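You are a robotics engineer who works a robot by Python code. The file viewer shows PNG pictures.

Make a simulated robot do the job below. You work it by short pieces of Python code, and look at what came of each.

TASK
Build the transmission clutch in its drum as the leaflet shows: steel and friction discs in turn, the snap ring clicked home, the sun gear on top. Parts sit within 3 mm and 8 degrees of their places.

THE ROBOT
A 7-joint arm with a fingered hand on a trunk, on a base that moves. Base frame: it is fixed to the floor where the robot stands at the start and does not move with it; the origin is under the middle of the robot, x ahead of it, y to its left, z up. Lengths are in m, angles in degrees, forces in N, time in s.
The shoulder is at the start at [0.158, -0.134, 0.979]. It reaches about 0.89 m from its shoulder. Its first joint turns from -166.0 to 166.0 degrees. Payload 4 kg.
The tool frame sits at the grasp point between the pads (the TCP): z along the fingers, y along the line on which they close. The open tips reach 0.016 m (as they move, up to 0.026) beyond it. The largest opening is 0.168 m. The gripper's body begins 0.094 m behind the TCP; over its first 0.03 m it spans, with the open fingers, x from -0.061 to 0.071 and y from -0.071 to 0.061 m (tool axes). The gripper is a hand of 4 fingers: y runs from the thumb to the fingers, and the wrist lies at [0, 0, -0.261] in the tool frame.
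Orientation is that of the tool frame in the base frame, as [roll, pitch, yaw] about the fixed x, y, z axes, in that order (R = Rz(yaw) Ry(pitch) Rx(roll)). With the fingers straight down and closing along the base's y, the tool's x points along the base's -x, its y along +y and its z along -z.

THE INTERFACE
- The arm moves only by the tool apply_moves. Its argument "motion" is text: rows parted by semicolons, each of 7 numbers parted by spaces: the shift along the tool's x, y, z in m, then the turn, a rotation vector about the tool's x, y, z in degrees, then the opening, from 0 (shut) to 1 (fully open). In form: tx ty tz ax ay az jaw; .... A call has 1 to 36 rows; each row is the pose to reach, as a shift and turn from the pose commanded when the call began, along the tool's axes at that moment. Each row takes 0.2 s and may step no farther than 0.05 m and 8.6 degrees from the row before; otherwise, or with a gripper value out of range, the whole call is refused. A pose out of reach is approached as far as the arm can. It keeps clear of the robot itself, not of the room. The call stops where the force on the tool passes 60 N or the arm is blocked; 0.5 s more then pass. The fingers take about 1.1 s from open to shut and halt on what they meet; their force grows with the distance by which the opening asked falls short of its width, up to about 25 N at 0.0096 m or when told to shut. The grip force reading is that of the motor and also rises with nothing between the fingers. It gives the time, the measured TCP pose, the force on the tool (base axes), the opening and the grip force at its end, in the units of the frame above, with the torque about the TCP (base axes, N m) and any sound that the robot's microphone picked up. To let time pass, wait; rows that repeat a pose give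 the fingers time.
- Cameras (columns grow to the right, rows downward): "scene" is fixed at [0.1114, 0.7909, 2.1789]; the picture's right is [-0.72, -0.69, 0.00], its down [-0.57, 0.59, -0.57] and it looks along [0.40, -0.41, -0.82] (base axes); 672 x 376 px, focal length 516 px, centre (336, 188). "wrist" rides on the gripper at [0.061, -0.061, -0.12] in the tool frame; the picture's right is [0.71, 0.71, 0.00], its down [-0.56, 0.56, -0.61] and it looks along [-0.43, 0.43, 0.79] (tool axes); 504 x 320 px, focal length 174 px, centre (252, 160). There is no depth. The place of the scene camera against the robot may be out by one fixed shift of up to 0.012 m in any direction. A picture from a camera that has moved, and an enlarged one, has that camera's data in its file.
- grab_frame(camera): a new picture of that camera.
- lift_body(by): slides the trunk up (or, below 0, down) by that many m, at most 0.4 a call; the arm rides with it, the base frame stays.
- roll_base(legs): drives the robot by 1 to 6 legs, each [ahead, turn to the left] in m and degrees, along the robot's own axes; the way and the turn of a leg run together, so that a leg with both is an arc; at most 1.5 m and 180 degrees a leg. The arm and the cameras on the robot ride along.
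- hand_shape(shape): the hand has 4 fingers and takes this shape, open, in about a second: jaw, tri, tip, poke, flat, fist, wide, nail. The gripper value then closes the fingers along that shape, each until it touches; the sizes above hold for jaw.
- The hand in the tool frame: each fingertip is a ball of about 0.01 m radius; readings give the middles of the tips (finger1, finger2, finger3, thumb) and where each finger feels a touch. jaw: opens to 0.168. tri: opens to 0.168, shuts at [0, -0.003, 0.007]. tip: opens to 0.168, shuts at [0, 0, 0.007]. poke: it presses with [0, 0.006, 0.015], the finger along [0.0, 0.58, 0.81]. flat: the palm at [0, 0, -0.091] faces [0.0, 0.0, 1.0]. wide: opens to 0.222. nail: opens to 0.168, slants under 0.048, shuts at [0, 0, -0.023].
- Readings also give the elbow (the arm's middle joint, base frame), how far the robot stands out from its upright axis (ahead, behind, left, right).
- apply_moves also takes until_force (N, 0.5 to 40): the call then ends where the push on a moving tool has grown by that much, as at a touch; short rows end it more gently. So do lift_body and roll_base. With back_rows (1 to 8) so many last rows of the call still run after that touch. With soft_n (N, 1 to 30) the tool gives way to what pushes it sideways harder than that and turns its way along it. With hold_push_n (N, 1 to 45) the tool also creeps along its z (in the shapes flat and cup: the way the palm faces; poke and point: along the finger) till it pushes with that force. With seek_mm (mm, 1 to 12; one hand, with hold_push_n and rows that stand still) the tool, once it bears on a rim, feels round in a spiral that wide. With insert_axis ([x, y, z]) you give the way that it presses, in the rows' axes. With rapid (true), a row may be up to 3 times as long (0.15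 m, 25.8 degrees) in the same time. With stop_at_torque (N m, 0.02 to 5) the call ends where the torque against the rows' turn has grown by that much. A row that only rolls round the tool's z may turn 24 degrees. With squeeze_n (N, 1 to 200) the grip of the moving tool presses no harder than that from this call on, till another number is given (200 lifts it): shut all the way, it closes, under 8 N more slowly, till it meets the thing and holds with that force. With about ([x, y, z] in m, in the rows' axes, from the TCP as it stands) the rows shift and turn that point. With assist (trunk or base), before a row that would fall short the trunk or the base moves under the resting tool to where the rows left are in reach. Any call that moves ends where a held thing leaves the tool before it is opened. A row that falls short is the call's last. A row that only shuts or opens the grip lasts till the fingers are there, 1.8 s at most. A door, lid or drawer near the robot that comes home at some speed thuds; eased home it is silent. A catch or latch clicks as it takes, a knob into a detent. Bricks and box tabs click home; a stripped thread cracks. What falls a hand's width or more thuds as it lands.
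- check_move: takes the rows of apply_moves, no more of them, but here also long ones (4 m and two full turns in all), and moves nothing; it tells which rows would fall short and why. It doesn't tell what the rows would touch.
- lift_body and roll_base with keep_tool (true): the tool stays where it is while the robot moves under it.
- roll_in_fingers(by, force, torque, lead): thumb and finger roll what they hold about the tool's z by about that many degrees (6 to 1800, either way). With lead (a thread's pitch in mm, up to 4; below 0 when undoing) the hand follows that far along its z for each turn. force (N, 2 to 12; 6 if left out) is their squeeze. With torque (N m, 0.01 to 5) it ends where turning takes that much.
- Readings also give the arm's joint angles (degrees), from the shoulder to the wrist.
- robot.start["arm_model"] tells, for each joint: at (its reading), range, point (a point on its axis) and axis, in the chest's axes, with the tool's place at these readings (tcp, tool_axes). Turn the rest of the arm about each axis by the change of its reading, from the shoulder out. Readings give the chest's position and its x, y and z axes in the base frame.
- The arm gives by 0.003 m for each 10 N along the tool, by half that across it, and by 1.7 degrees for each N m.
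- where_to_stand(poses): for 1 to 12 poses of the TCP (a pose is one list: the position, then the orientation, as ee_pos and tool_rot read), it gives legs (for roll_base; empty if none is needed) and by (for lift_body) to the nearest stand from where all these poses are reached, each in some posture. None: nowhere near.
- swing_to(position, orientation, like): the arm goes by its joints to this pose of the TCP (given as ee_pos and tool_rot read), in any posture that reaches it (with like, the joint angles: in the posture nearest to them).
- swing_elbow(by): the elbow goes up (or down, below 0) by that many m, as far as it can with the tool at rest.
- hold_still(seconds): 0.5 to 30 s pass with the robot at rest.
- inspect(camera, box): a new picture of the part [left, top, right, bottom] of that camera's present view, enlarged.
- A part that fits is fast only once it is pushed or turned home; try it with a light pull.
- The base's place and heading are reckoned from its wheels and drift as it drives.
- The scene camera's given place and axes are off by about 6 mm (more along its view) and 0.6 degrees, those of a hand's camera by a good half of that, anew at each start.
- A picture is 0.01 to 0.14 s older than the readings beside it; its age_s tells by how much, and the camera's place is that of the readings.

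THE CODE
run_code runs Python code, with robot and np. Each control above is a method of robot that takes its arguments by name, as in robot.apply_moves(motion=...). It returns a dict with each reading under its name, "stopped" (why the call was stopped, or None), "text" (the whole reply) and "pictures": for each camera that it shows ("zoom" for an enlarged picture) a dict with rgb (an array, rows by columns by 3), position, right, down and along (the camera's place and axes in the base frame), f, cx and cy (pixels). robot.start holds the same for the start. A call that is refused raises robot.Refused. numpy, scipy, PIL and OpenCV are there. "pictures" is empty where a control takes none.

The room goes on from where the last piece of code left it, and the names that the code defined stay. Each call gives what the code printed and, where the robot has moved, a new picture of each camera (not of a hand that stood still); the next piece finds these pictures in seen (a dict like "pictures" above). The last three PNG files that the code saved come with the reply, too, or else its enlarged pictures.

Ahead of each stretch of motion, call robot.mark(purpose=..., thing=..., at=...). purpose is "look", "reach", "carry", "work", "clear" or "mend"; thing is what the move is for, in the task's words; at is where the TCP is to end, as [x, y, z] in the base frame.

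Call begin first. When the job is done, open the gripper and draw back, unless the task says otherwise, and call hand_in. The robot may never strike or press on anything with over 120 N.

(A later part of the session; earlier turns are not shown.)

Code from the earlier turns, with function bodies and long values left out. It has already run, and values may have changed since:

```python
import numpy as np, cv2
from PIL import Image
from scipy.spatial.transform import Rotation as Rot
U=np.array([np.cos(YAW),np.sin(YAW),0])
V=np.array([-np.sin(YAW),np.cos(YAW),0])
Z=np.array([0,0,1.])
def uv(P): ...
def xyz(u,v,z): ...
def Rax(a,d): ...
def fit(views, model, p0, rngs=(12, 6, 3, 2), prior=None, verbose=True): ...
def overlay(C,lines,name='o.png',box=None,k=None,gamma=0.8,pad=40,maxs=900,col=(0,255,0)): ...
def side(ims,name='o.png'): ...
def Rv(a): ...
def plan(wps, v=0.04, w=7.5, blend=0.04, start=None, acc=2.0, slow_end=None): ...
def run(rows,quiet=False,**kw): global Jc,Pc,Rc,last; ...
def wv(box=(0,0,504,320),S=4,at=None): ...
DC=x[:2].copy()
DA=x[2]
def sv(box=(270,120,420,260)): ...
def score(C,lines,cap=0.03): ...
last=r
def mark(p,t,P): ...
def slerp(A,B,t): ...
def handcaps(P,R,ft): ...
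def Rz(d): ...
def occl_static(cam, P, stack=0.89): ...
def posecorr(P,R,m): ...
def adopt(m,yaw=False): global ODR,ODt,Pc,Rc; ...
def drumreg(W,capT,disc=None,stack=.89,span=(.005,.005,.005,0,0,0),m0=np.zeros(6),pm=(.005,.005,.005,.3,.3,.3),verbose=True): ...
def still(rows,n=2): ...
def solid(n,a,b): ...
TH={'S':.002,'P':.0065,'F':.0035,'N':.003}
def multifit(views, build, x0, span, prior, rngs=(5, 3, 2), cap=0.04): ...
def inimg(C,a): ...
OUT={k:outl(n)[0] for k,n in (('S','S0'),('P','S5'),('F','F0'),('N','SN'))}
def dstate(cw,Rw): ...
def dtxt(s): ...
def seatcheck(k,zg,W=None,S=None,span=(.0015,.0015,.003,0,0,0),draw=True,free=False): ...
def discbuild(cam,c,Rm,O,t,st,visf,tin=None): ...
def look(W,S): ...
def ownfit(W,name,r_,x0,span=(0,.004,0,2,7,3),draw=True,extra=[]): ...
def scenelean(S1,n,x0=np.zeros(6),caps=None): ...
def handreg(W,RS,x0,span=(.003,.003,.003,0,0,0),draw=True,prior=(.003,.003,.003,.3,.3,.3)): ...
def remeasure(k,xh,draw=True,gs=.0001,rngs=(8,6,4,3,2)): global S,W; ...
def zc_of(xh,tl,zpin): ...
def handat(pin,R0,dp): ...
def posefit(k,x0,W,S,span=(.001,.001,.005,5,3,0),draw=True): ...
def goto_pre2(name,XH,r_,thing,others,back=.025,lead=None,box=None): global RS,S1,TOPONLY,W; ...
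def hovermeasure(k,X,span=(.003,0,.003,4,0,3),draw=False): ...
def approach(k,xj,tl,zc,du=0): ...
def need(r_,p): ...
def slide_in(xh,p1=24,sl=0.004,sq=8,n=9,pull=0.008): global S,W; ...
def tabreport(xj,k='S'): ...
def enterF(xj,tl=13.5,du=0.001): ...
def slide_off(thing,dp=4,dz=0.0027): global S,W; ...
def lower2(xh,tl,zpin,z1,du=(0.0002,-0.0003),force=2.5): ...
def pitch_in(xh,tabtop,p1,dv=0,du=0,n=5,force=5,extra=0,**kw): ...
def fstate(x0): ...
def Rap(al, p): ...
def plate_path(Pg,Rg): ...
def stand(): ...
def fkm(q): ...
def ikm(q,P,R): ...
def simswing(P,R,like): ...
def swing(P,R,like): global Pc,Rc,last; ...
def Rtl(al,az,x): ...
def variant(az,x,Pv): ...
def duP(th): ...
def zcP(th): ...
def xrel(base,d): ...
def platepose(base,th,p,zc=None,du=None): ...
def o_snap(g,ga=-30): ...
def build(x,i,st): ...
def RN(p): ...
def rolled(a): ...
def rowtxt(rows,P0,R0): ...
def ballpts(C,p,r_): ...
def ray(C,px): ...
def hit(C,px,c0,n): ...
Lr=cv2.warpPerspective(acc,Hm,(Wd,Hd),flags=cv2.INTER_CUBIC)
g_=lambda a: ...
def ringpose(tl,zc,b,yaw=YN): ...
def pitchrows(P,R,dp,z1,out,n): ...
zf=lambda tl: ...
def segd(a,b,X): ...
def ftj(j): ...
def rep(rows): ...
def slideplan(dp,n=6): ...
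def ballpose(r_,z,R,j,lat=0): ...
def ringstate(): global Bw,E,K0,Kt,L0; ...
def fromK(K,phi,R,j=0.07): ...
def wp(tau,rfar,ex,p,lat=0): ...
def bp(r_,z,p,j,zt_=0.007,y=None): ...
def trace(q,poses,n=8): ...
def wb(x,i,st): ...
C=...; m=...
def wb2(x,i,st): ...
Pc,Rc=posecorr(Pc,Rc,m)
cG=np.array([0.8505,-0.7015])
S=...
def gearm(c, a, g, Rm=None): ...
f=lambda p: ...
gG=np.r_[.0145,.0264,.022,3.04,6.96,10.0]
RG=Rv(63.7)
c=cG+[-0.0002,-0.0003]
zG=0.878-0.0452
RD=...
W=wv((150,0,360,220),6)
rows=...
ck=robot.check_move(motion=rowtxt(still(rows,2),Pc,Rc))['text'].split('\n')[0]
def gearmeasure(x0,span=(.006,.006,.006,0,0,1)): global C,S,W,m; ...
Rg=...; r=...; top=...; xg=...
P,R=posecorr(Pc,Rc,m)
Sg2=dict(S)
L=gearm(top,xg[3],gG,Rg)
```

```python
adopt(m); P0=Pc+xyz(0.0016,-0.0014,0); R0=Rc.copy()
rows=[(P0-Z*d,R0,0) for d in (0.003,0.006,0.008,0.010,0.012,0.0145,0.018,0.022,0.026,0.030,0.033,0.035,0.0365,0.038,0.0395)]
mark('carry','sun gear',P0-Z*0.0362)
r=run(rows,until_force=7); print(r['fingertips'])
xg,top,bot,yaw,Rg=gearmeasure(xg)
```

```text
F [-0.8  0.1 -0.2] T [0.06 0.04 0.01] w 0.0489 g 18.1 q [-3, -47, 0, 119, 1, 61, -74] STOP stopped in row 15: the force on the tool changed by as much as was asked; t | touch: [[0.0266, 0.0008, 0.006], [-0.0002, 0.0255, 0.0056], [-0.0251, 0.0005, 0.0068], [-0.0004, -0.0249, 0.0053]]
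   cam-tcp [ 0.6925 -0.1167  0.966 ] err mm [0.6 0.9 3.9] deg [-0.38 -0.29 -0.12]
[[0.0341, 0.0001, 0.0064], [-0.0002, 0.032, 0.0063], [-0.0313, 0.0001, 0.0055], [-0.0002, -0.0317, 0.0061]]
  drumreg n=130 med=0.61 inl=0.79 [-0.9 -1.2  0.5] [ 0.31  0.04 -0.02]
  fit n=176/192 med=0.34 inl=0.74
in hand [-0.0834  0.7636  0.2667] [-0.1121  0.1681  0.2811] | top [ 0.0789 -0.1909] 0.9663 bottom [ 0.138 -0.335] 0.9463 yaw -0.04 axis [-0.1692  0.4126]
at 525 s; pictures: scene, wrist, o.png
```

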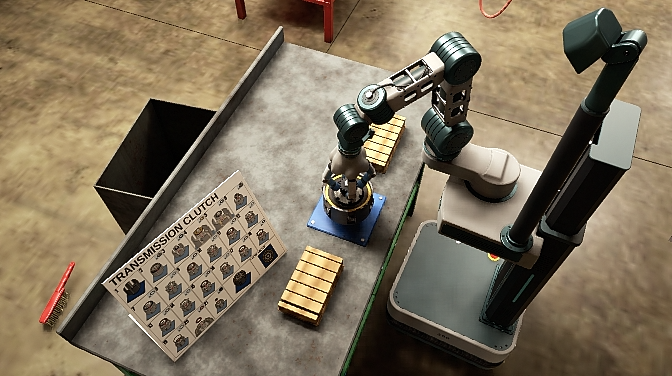

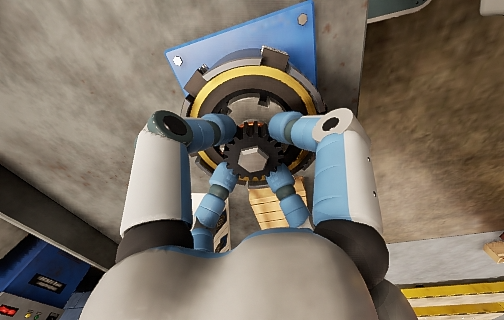

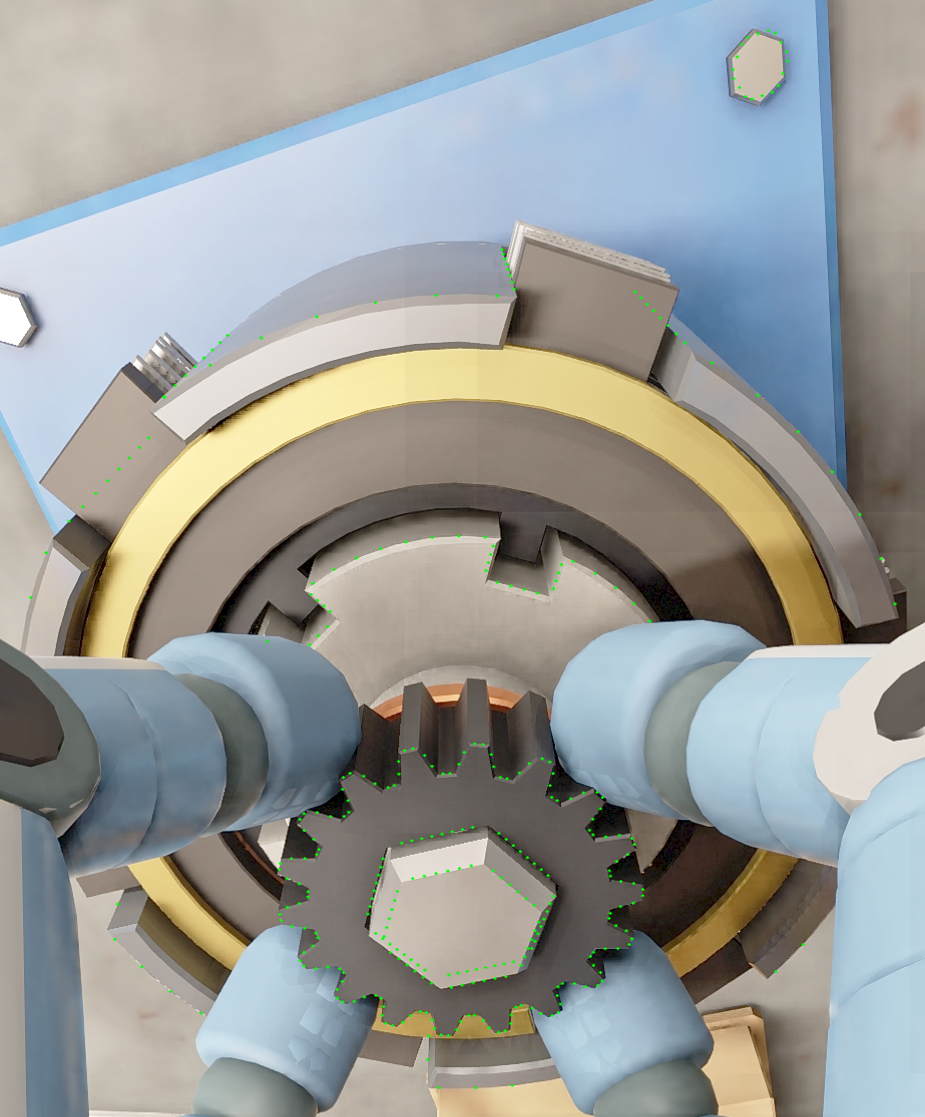

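```python
adopt(m); P0=Pc.copy(); R0=Rc.copy()
mark('work','sun gear',P0)
r=run([(P0-Z*d,R0,0) for d in (0.002,0.004,0.006,0.008,0.010)],until_force=18); print(r.get('heard'))
xg,top,bot,yaw,Rg=gearmeasure(xg)
```

```text
F [-0.2  1.5  1.8] T [0.07 0.09 0.02] w 0.0492 g 18.2 q [-3, -47, -1, 120, 1, 61, -74] STOP stopped in row 5: the force on the tool changed by as much as was asked; th | touch: [[0.0273, 0.0008, 0.006], [0.0004, 0.0263, 0.006], [-0.0245, 0.0007, 0.0064], [-0.0001, -0.0252, 0.0047]]
   cam-tcp [ 0.6914 -0.1189  0.9661] err mm [-0.2 -1.   9.5] deg [ 0.11 -0.3   0.02]
None
  drumreg n=130 med=0.61 inl=0.83 [0.3 0.7 0. ] [0.33 0.2  0.1 ]
  fit n=174/192 med=0.34 inl=0.71
in hand [0.0015 0.891  0.0174] [-0.1128  0.2075  0.2631] | top [ 0.0061 -0.3927] 0.9661 bottom [ 0.1128 -0.3915] 0.9461 yaw 0.08 axis [-0.3056 -0.0034]
at 527 s; pictures: scene, wrist, o.png
```

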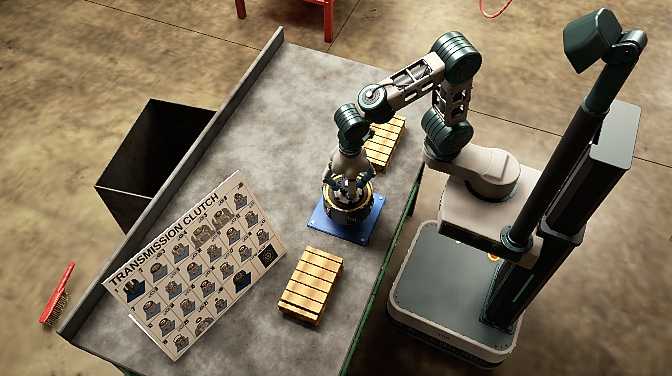

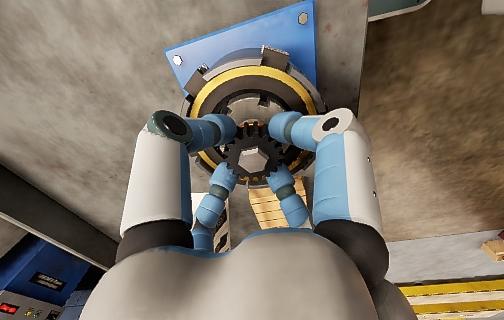

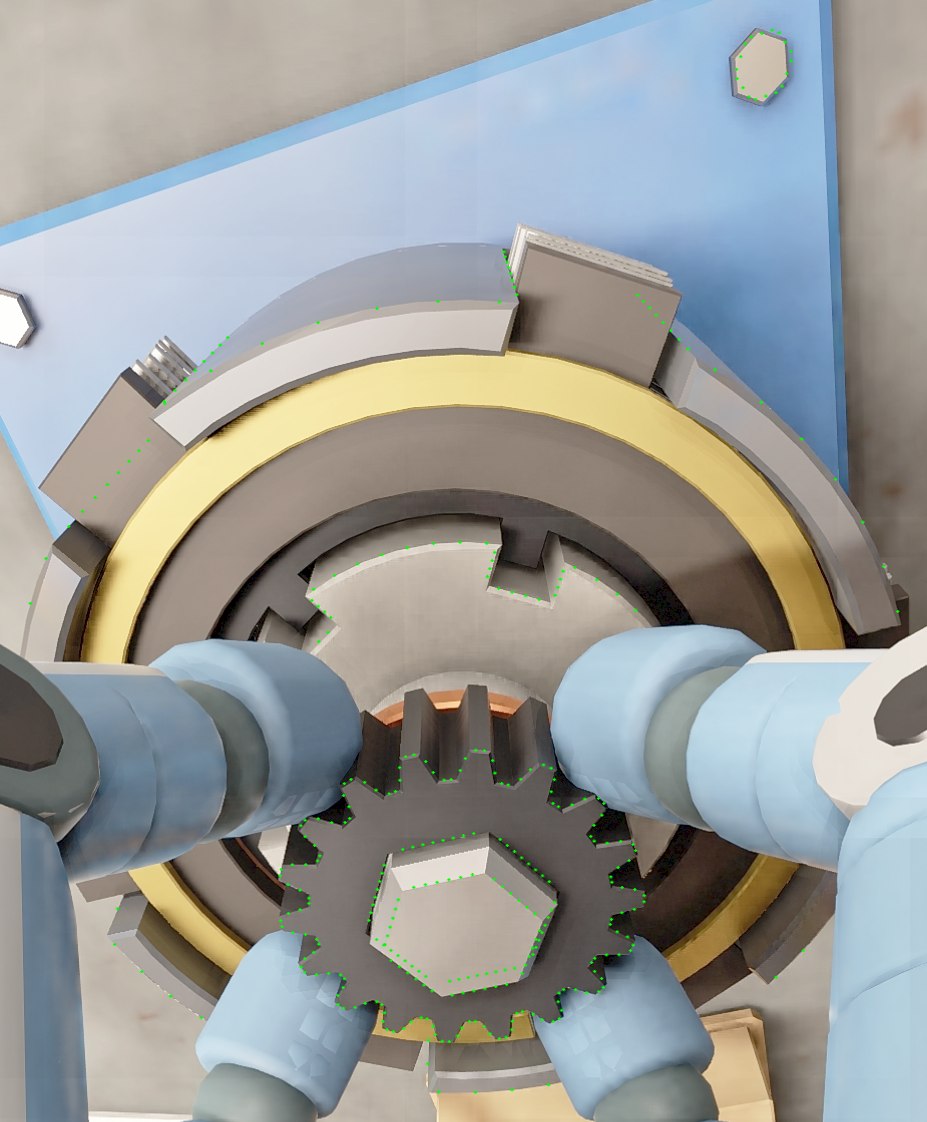

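```python
Pend=xyz(0.70,-0.33,1.06)
rows=[(Pc,Rc,0.36),(Pc+Z*0.003,Rc,0.48)]+plan([(xyz(*DC,1.04),Rc,0.7),(Pend,Rv(95),1.0)],v=0.035,w=6,blend=0.025,start=(Pc+Z*0.003,Rc,0.48))
ck=robot.check_move(motion=rowtxt(rows,Pc,Rc))['text'].split('\n')[0]; print(ck,len(rows))
if 'every row is in reach' in ck:
    mark('clear','sun gear',Pend); r=run(rows,squeeze_n=200)
    S=sv()
    Sg2={k_:S[k_] for k_ in('rgb','position','right','down','along','f','cx','cy')}; Sg2['rgb']=(255*(S['rgb']/255.)**.6).astype(np.uint8)
    f=lambda p: gearm(xyz(*p[:3]),p[3],gG)[6:]
    p=fit([Sg2],lambda p,i:f(p),np.r_[DC,0.966,DA],rngs=(4,3,2),prior=[.002,.0003,.003,3]); print('gear',(p[:2]-DC)*1000,p[2],p[3]-DA)
    xs,_=seatcheck('N',0.9229,None,S,span=(.001,.001,.001,0,0,0),draw=False) if False else (0,0)
    Image.fromarray(Sg2['rgb'][260:680,270:710]).resize((1100,1050),Image.BICUBIC).save('a.png')
    sc=robot.grab_frame(camera='scene')['pictures']['scene']['rgb']
    Image.fromarray(np.vstack([robot.start['pictures']['scene']['rgb'],sc])).resize((1008,1128)).save('b.png')
```

```text
every row is in reach 12
F [ 0.  -0.4 -0.6] T [-0.01 -0.03  0.  ] w 0.1679 g 0.2 q [18, -39, -19, 118, 3, 81, -80]
   cam-tcp [ 0.6992 -0.3308  1.0594] err mm [-0.8 -0.8 -0.6] deg [-0.57 -0.08 -0.29]
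  fit n=138/144 med=0.20 inl=0.95
gear [-0.0465 -0.0015] 0.9660521820957781 -0.169089217151496
at 531 s; pictures: scene, wrist, a.png, b.png
```

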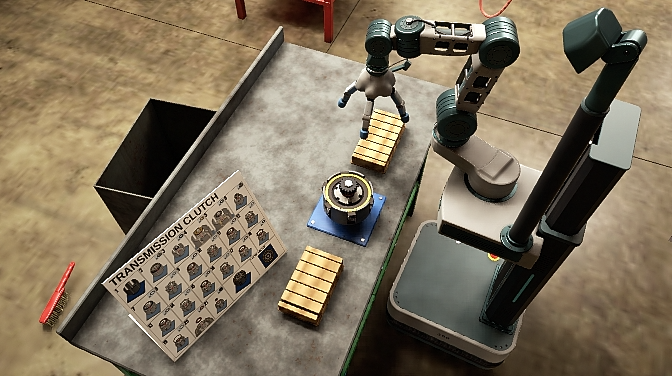

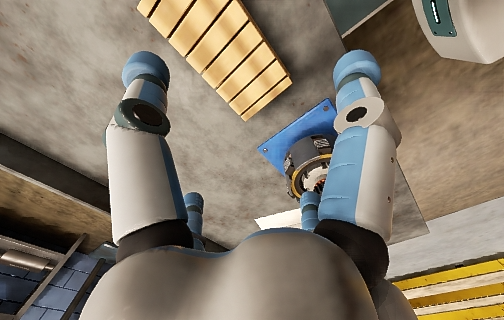

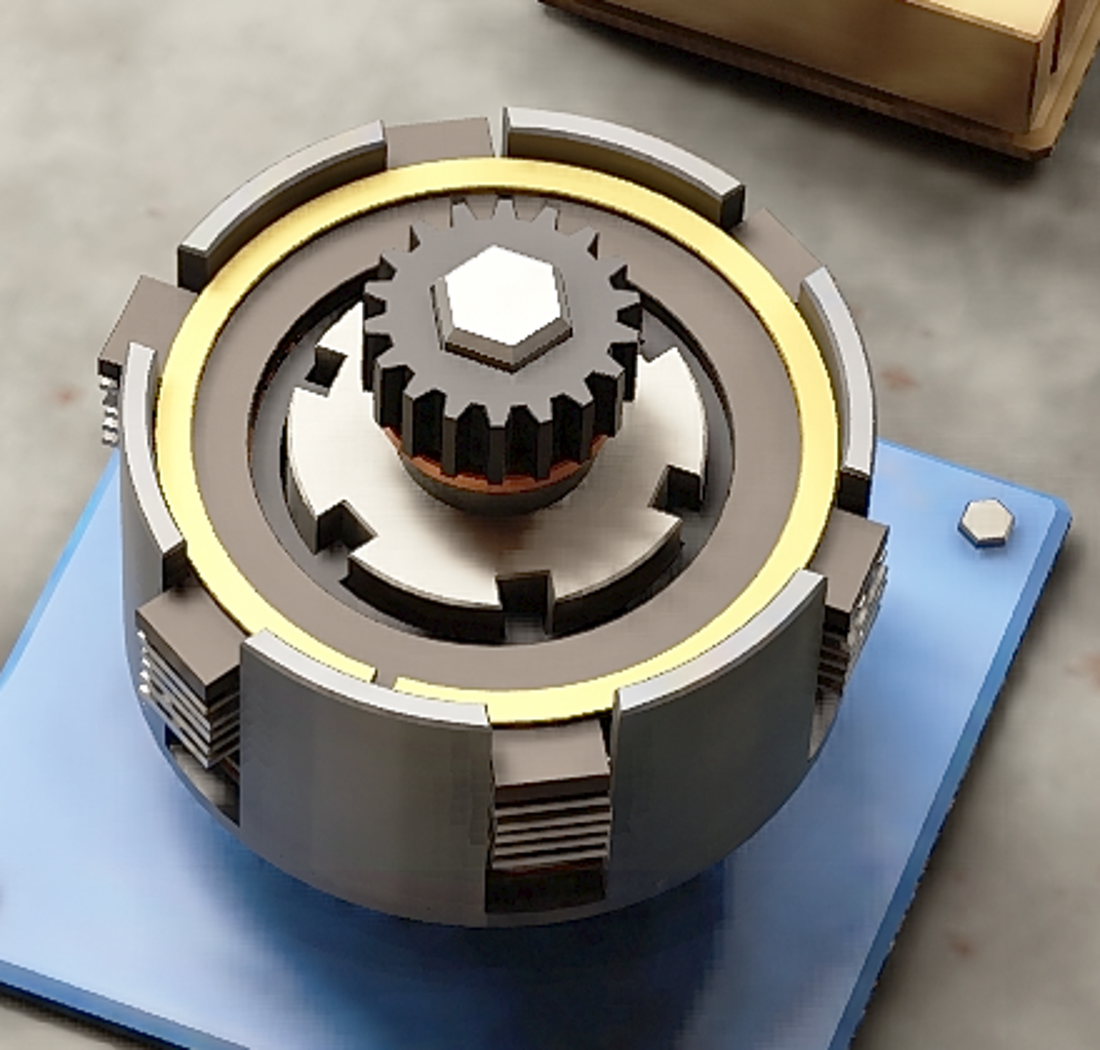

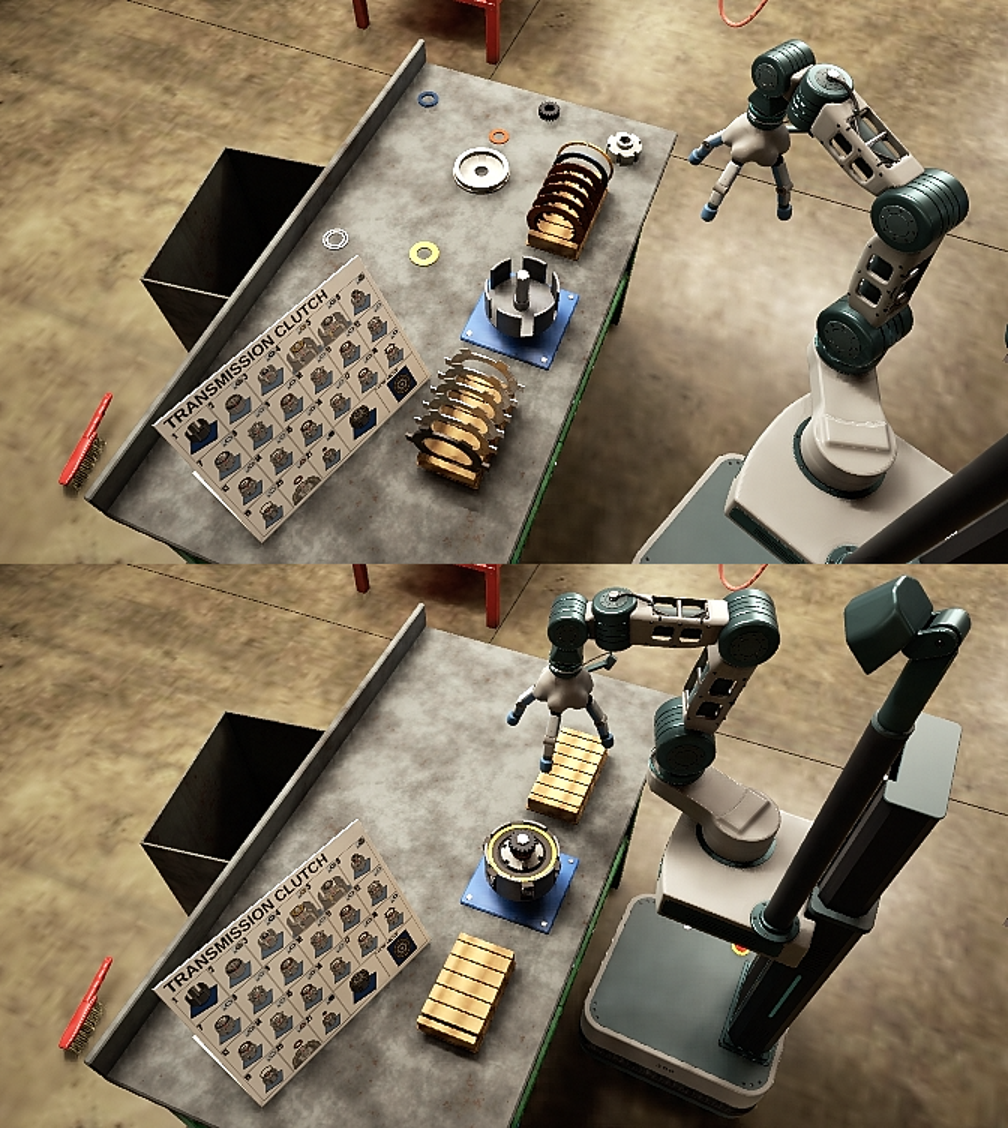

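```python
def pfN(x): return xyz(DC[0]+x[0],DC[1]+x[1],x[2]),Rz(DA+x[5])@Rax(V,x[3])@Rax(U,x[4])@np.c_[-U,-V,Z]
bN=lambda x,i,st: discbuild(S['position'],*pfN(x),OUT['N'],TH['N'],st,lambda a:inimg(S,a)&~occl_static(S['position'],a,.918))
x,txt,L=multifit([S],bN,np.r_[0,0,.9229,0,0,-23],(.001,.001,.001,0,0,3),[.002,.001,.002,2,2,3],cap=.05); print(txt,dtxt(dstate(*pfN(x))),'gap az',180+x[5]-66+DA)
side([g_(Lr[2150:2850,2300:3100]),overlay(S,L,None,k=2,pad=60)])
```

```text
n=219/219 med=0.41 inl=0.98; centre (-0.1,0.0) z 0.9240 tilt -0.3 roll 0.1 yaw -23.18 gap az 91.2386317706267
at 531 s; pictures: o.png
```

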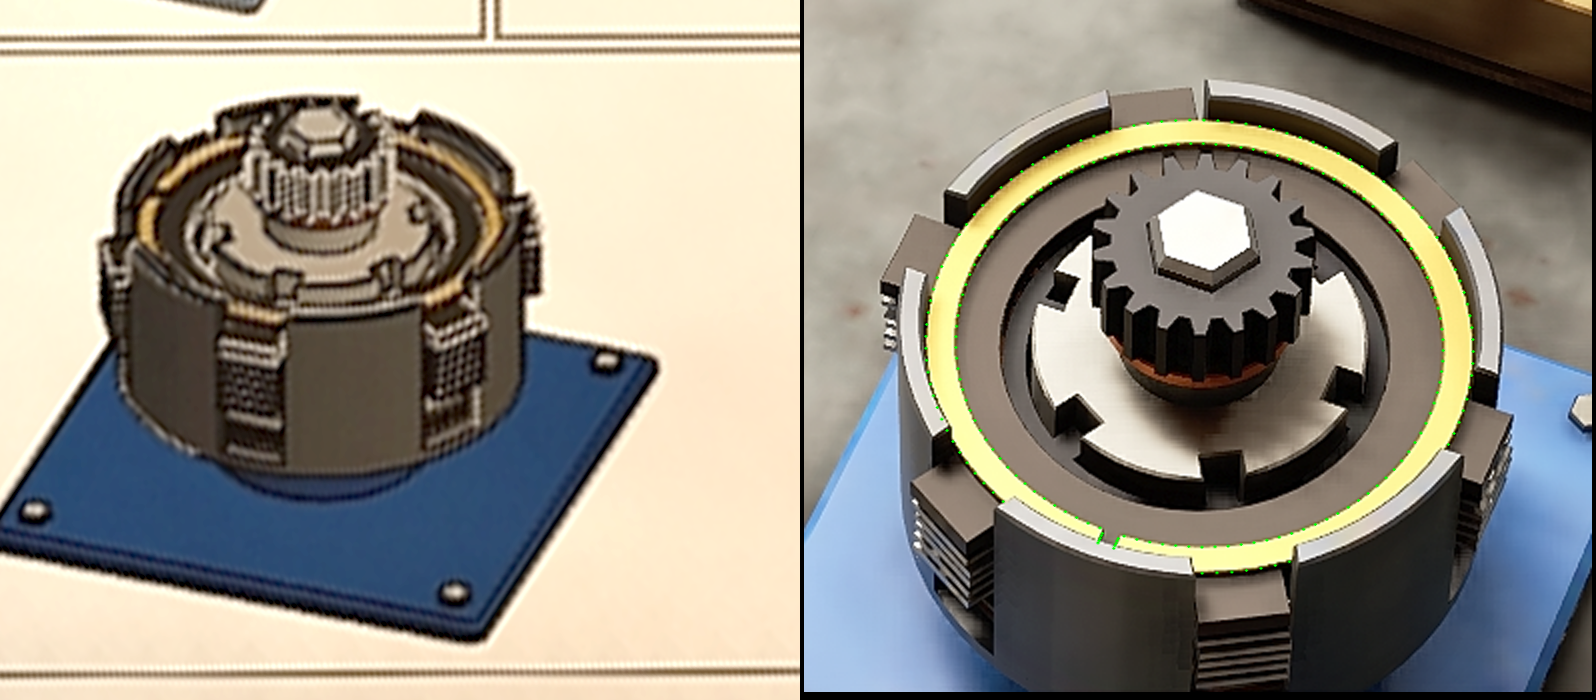

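Request:
hand_in()

```text
Handed in.
```

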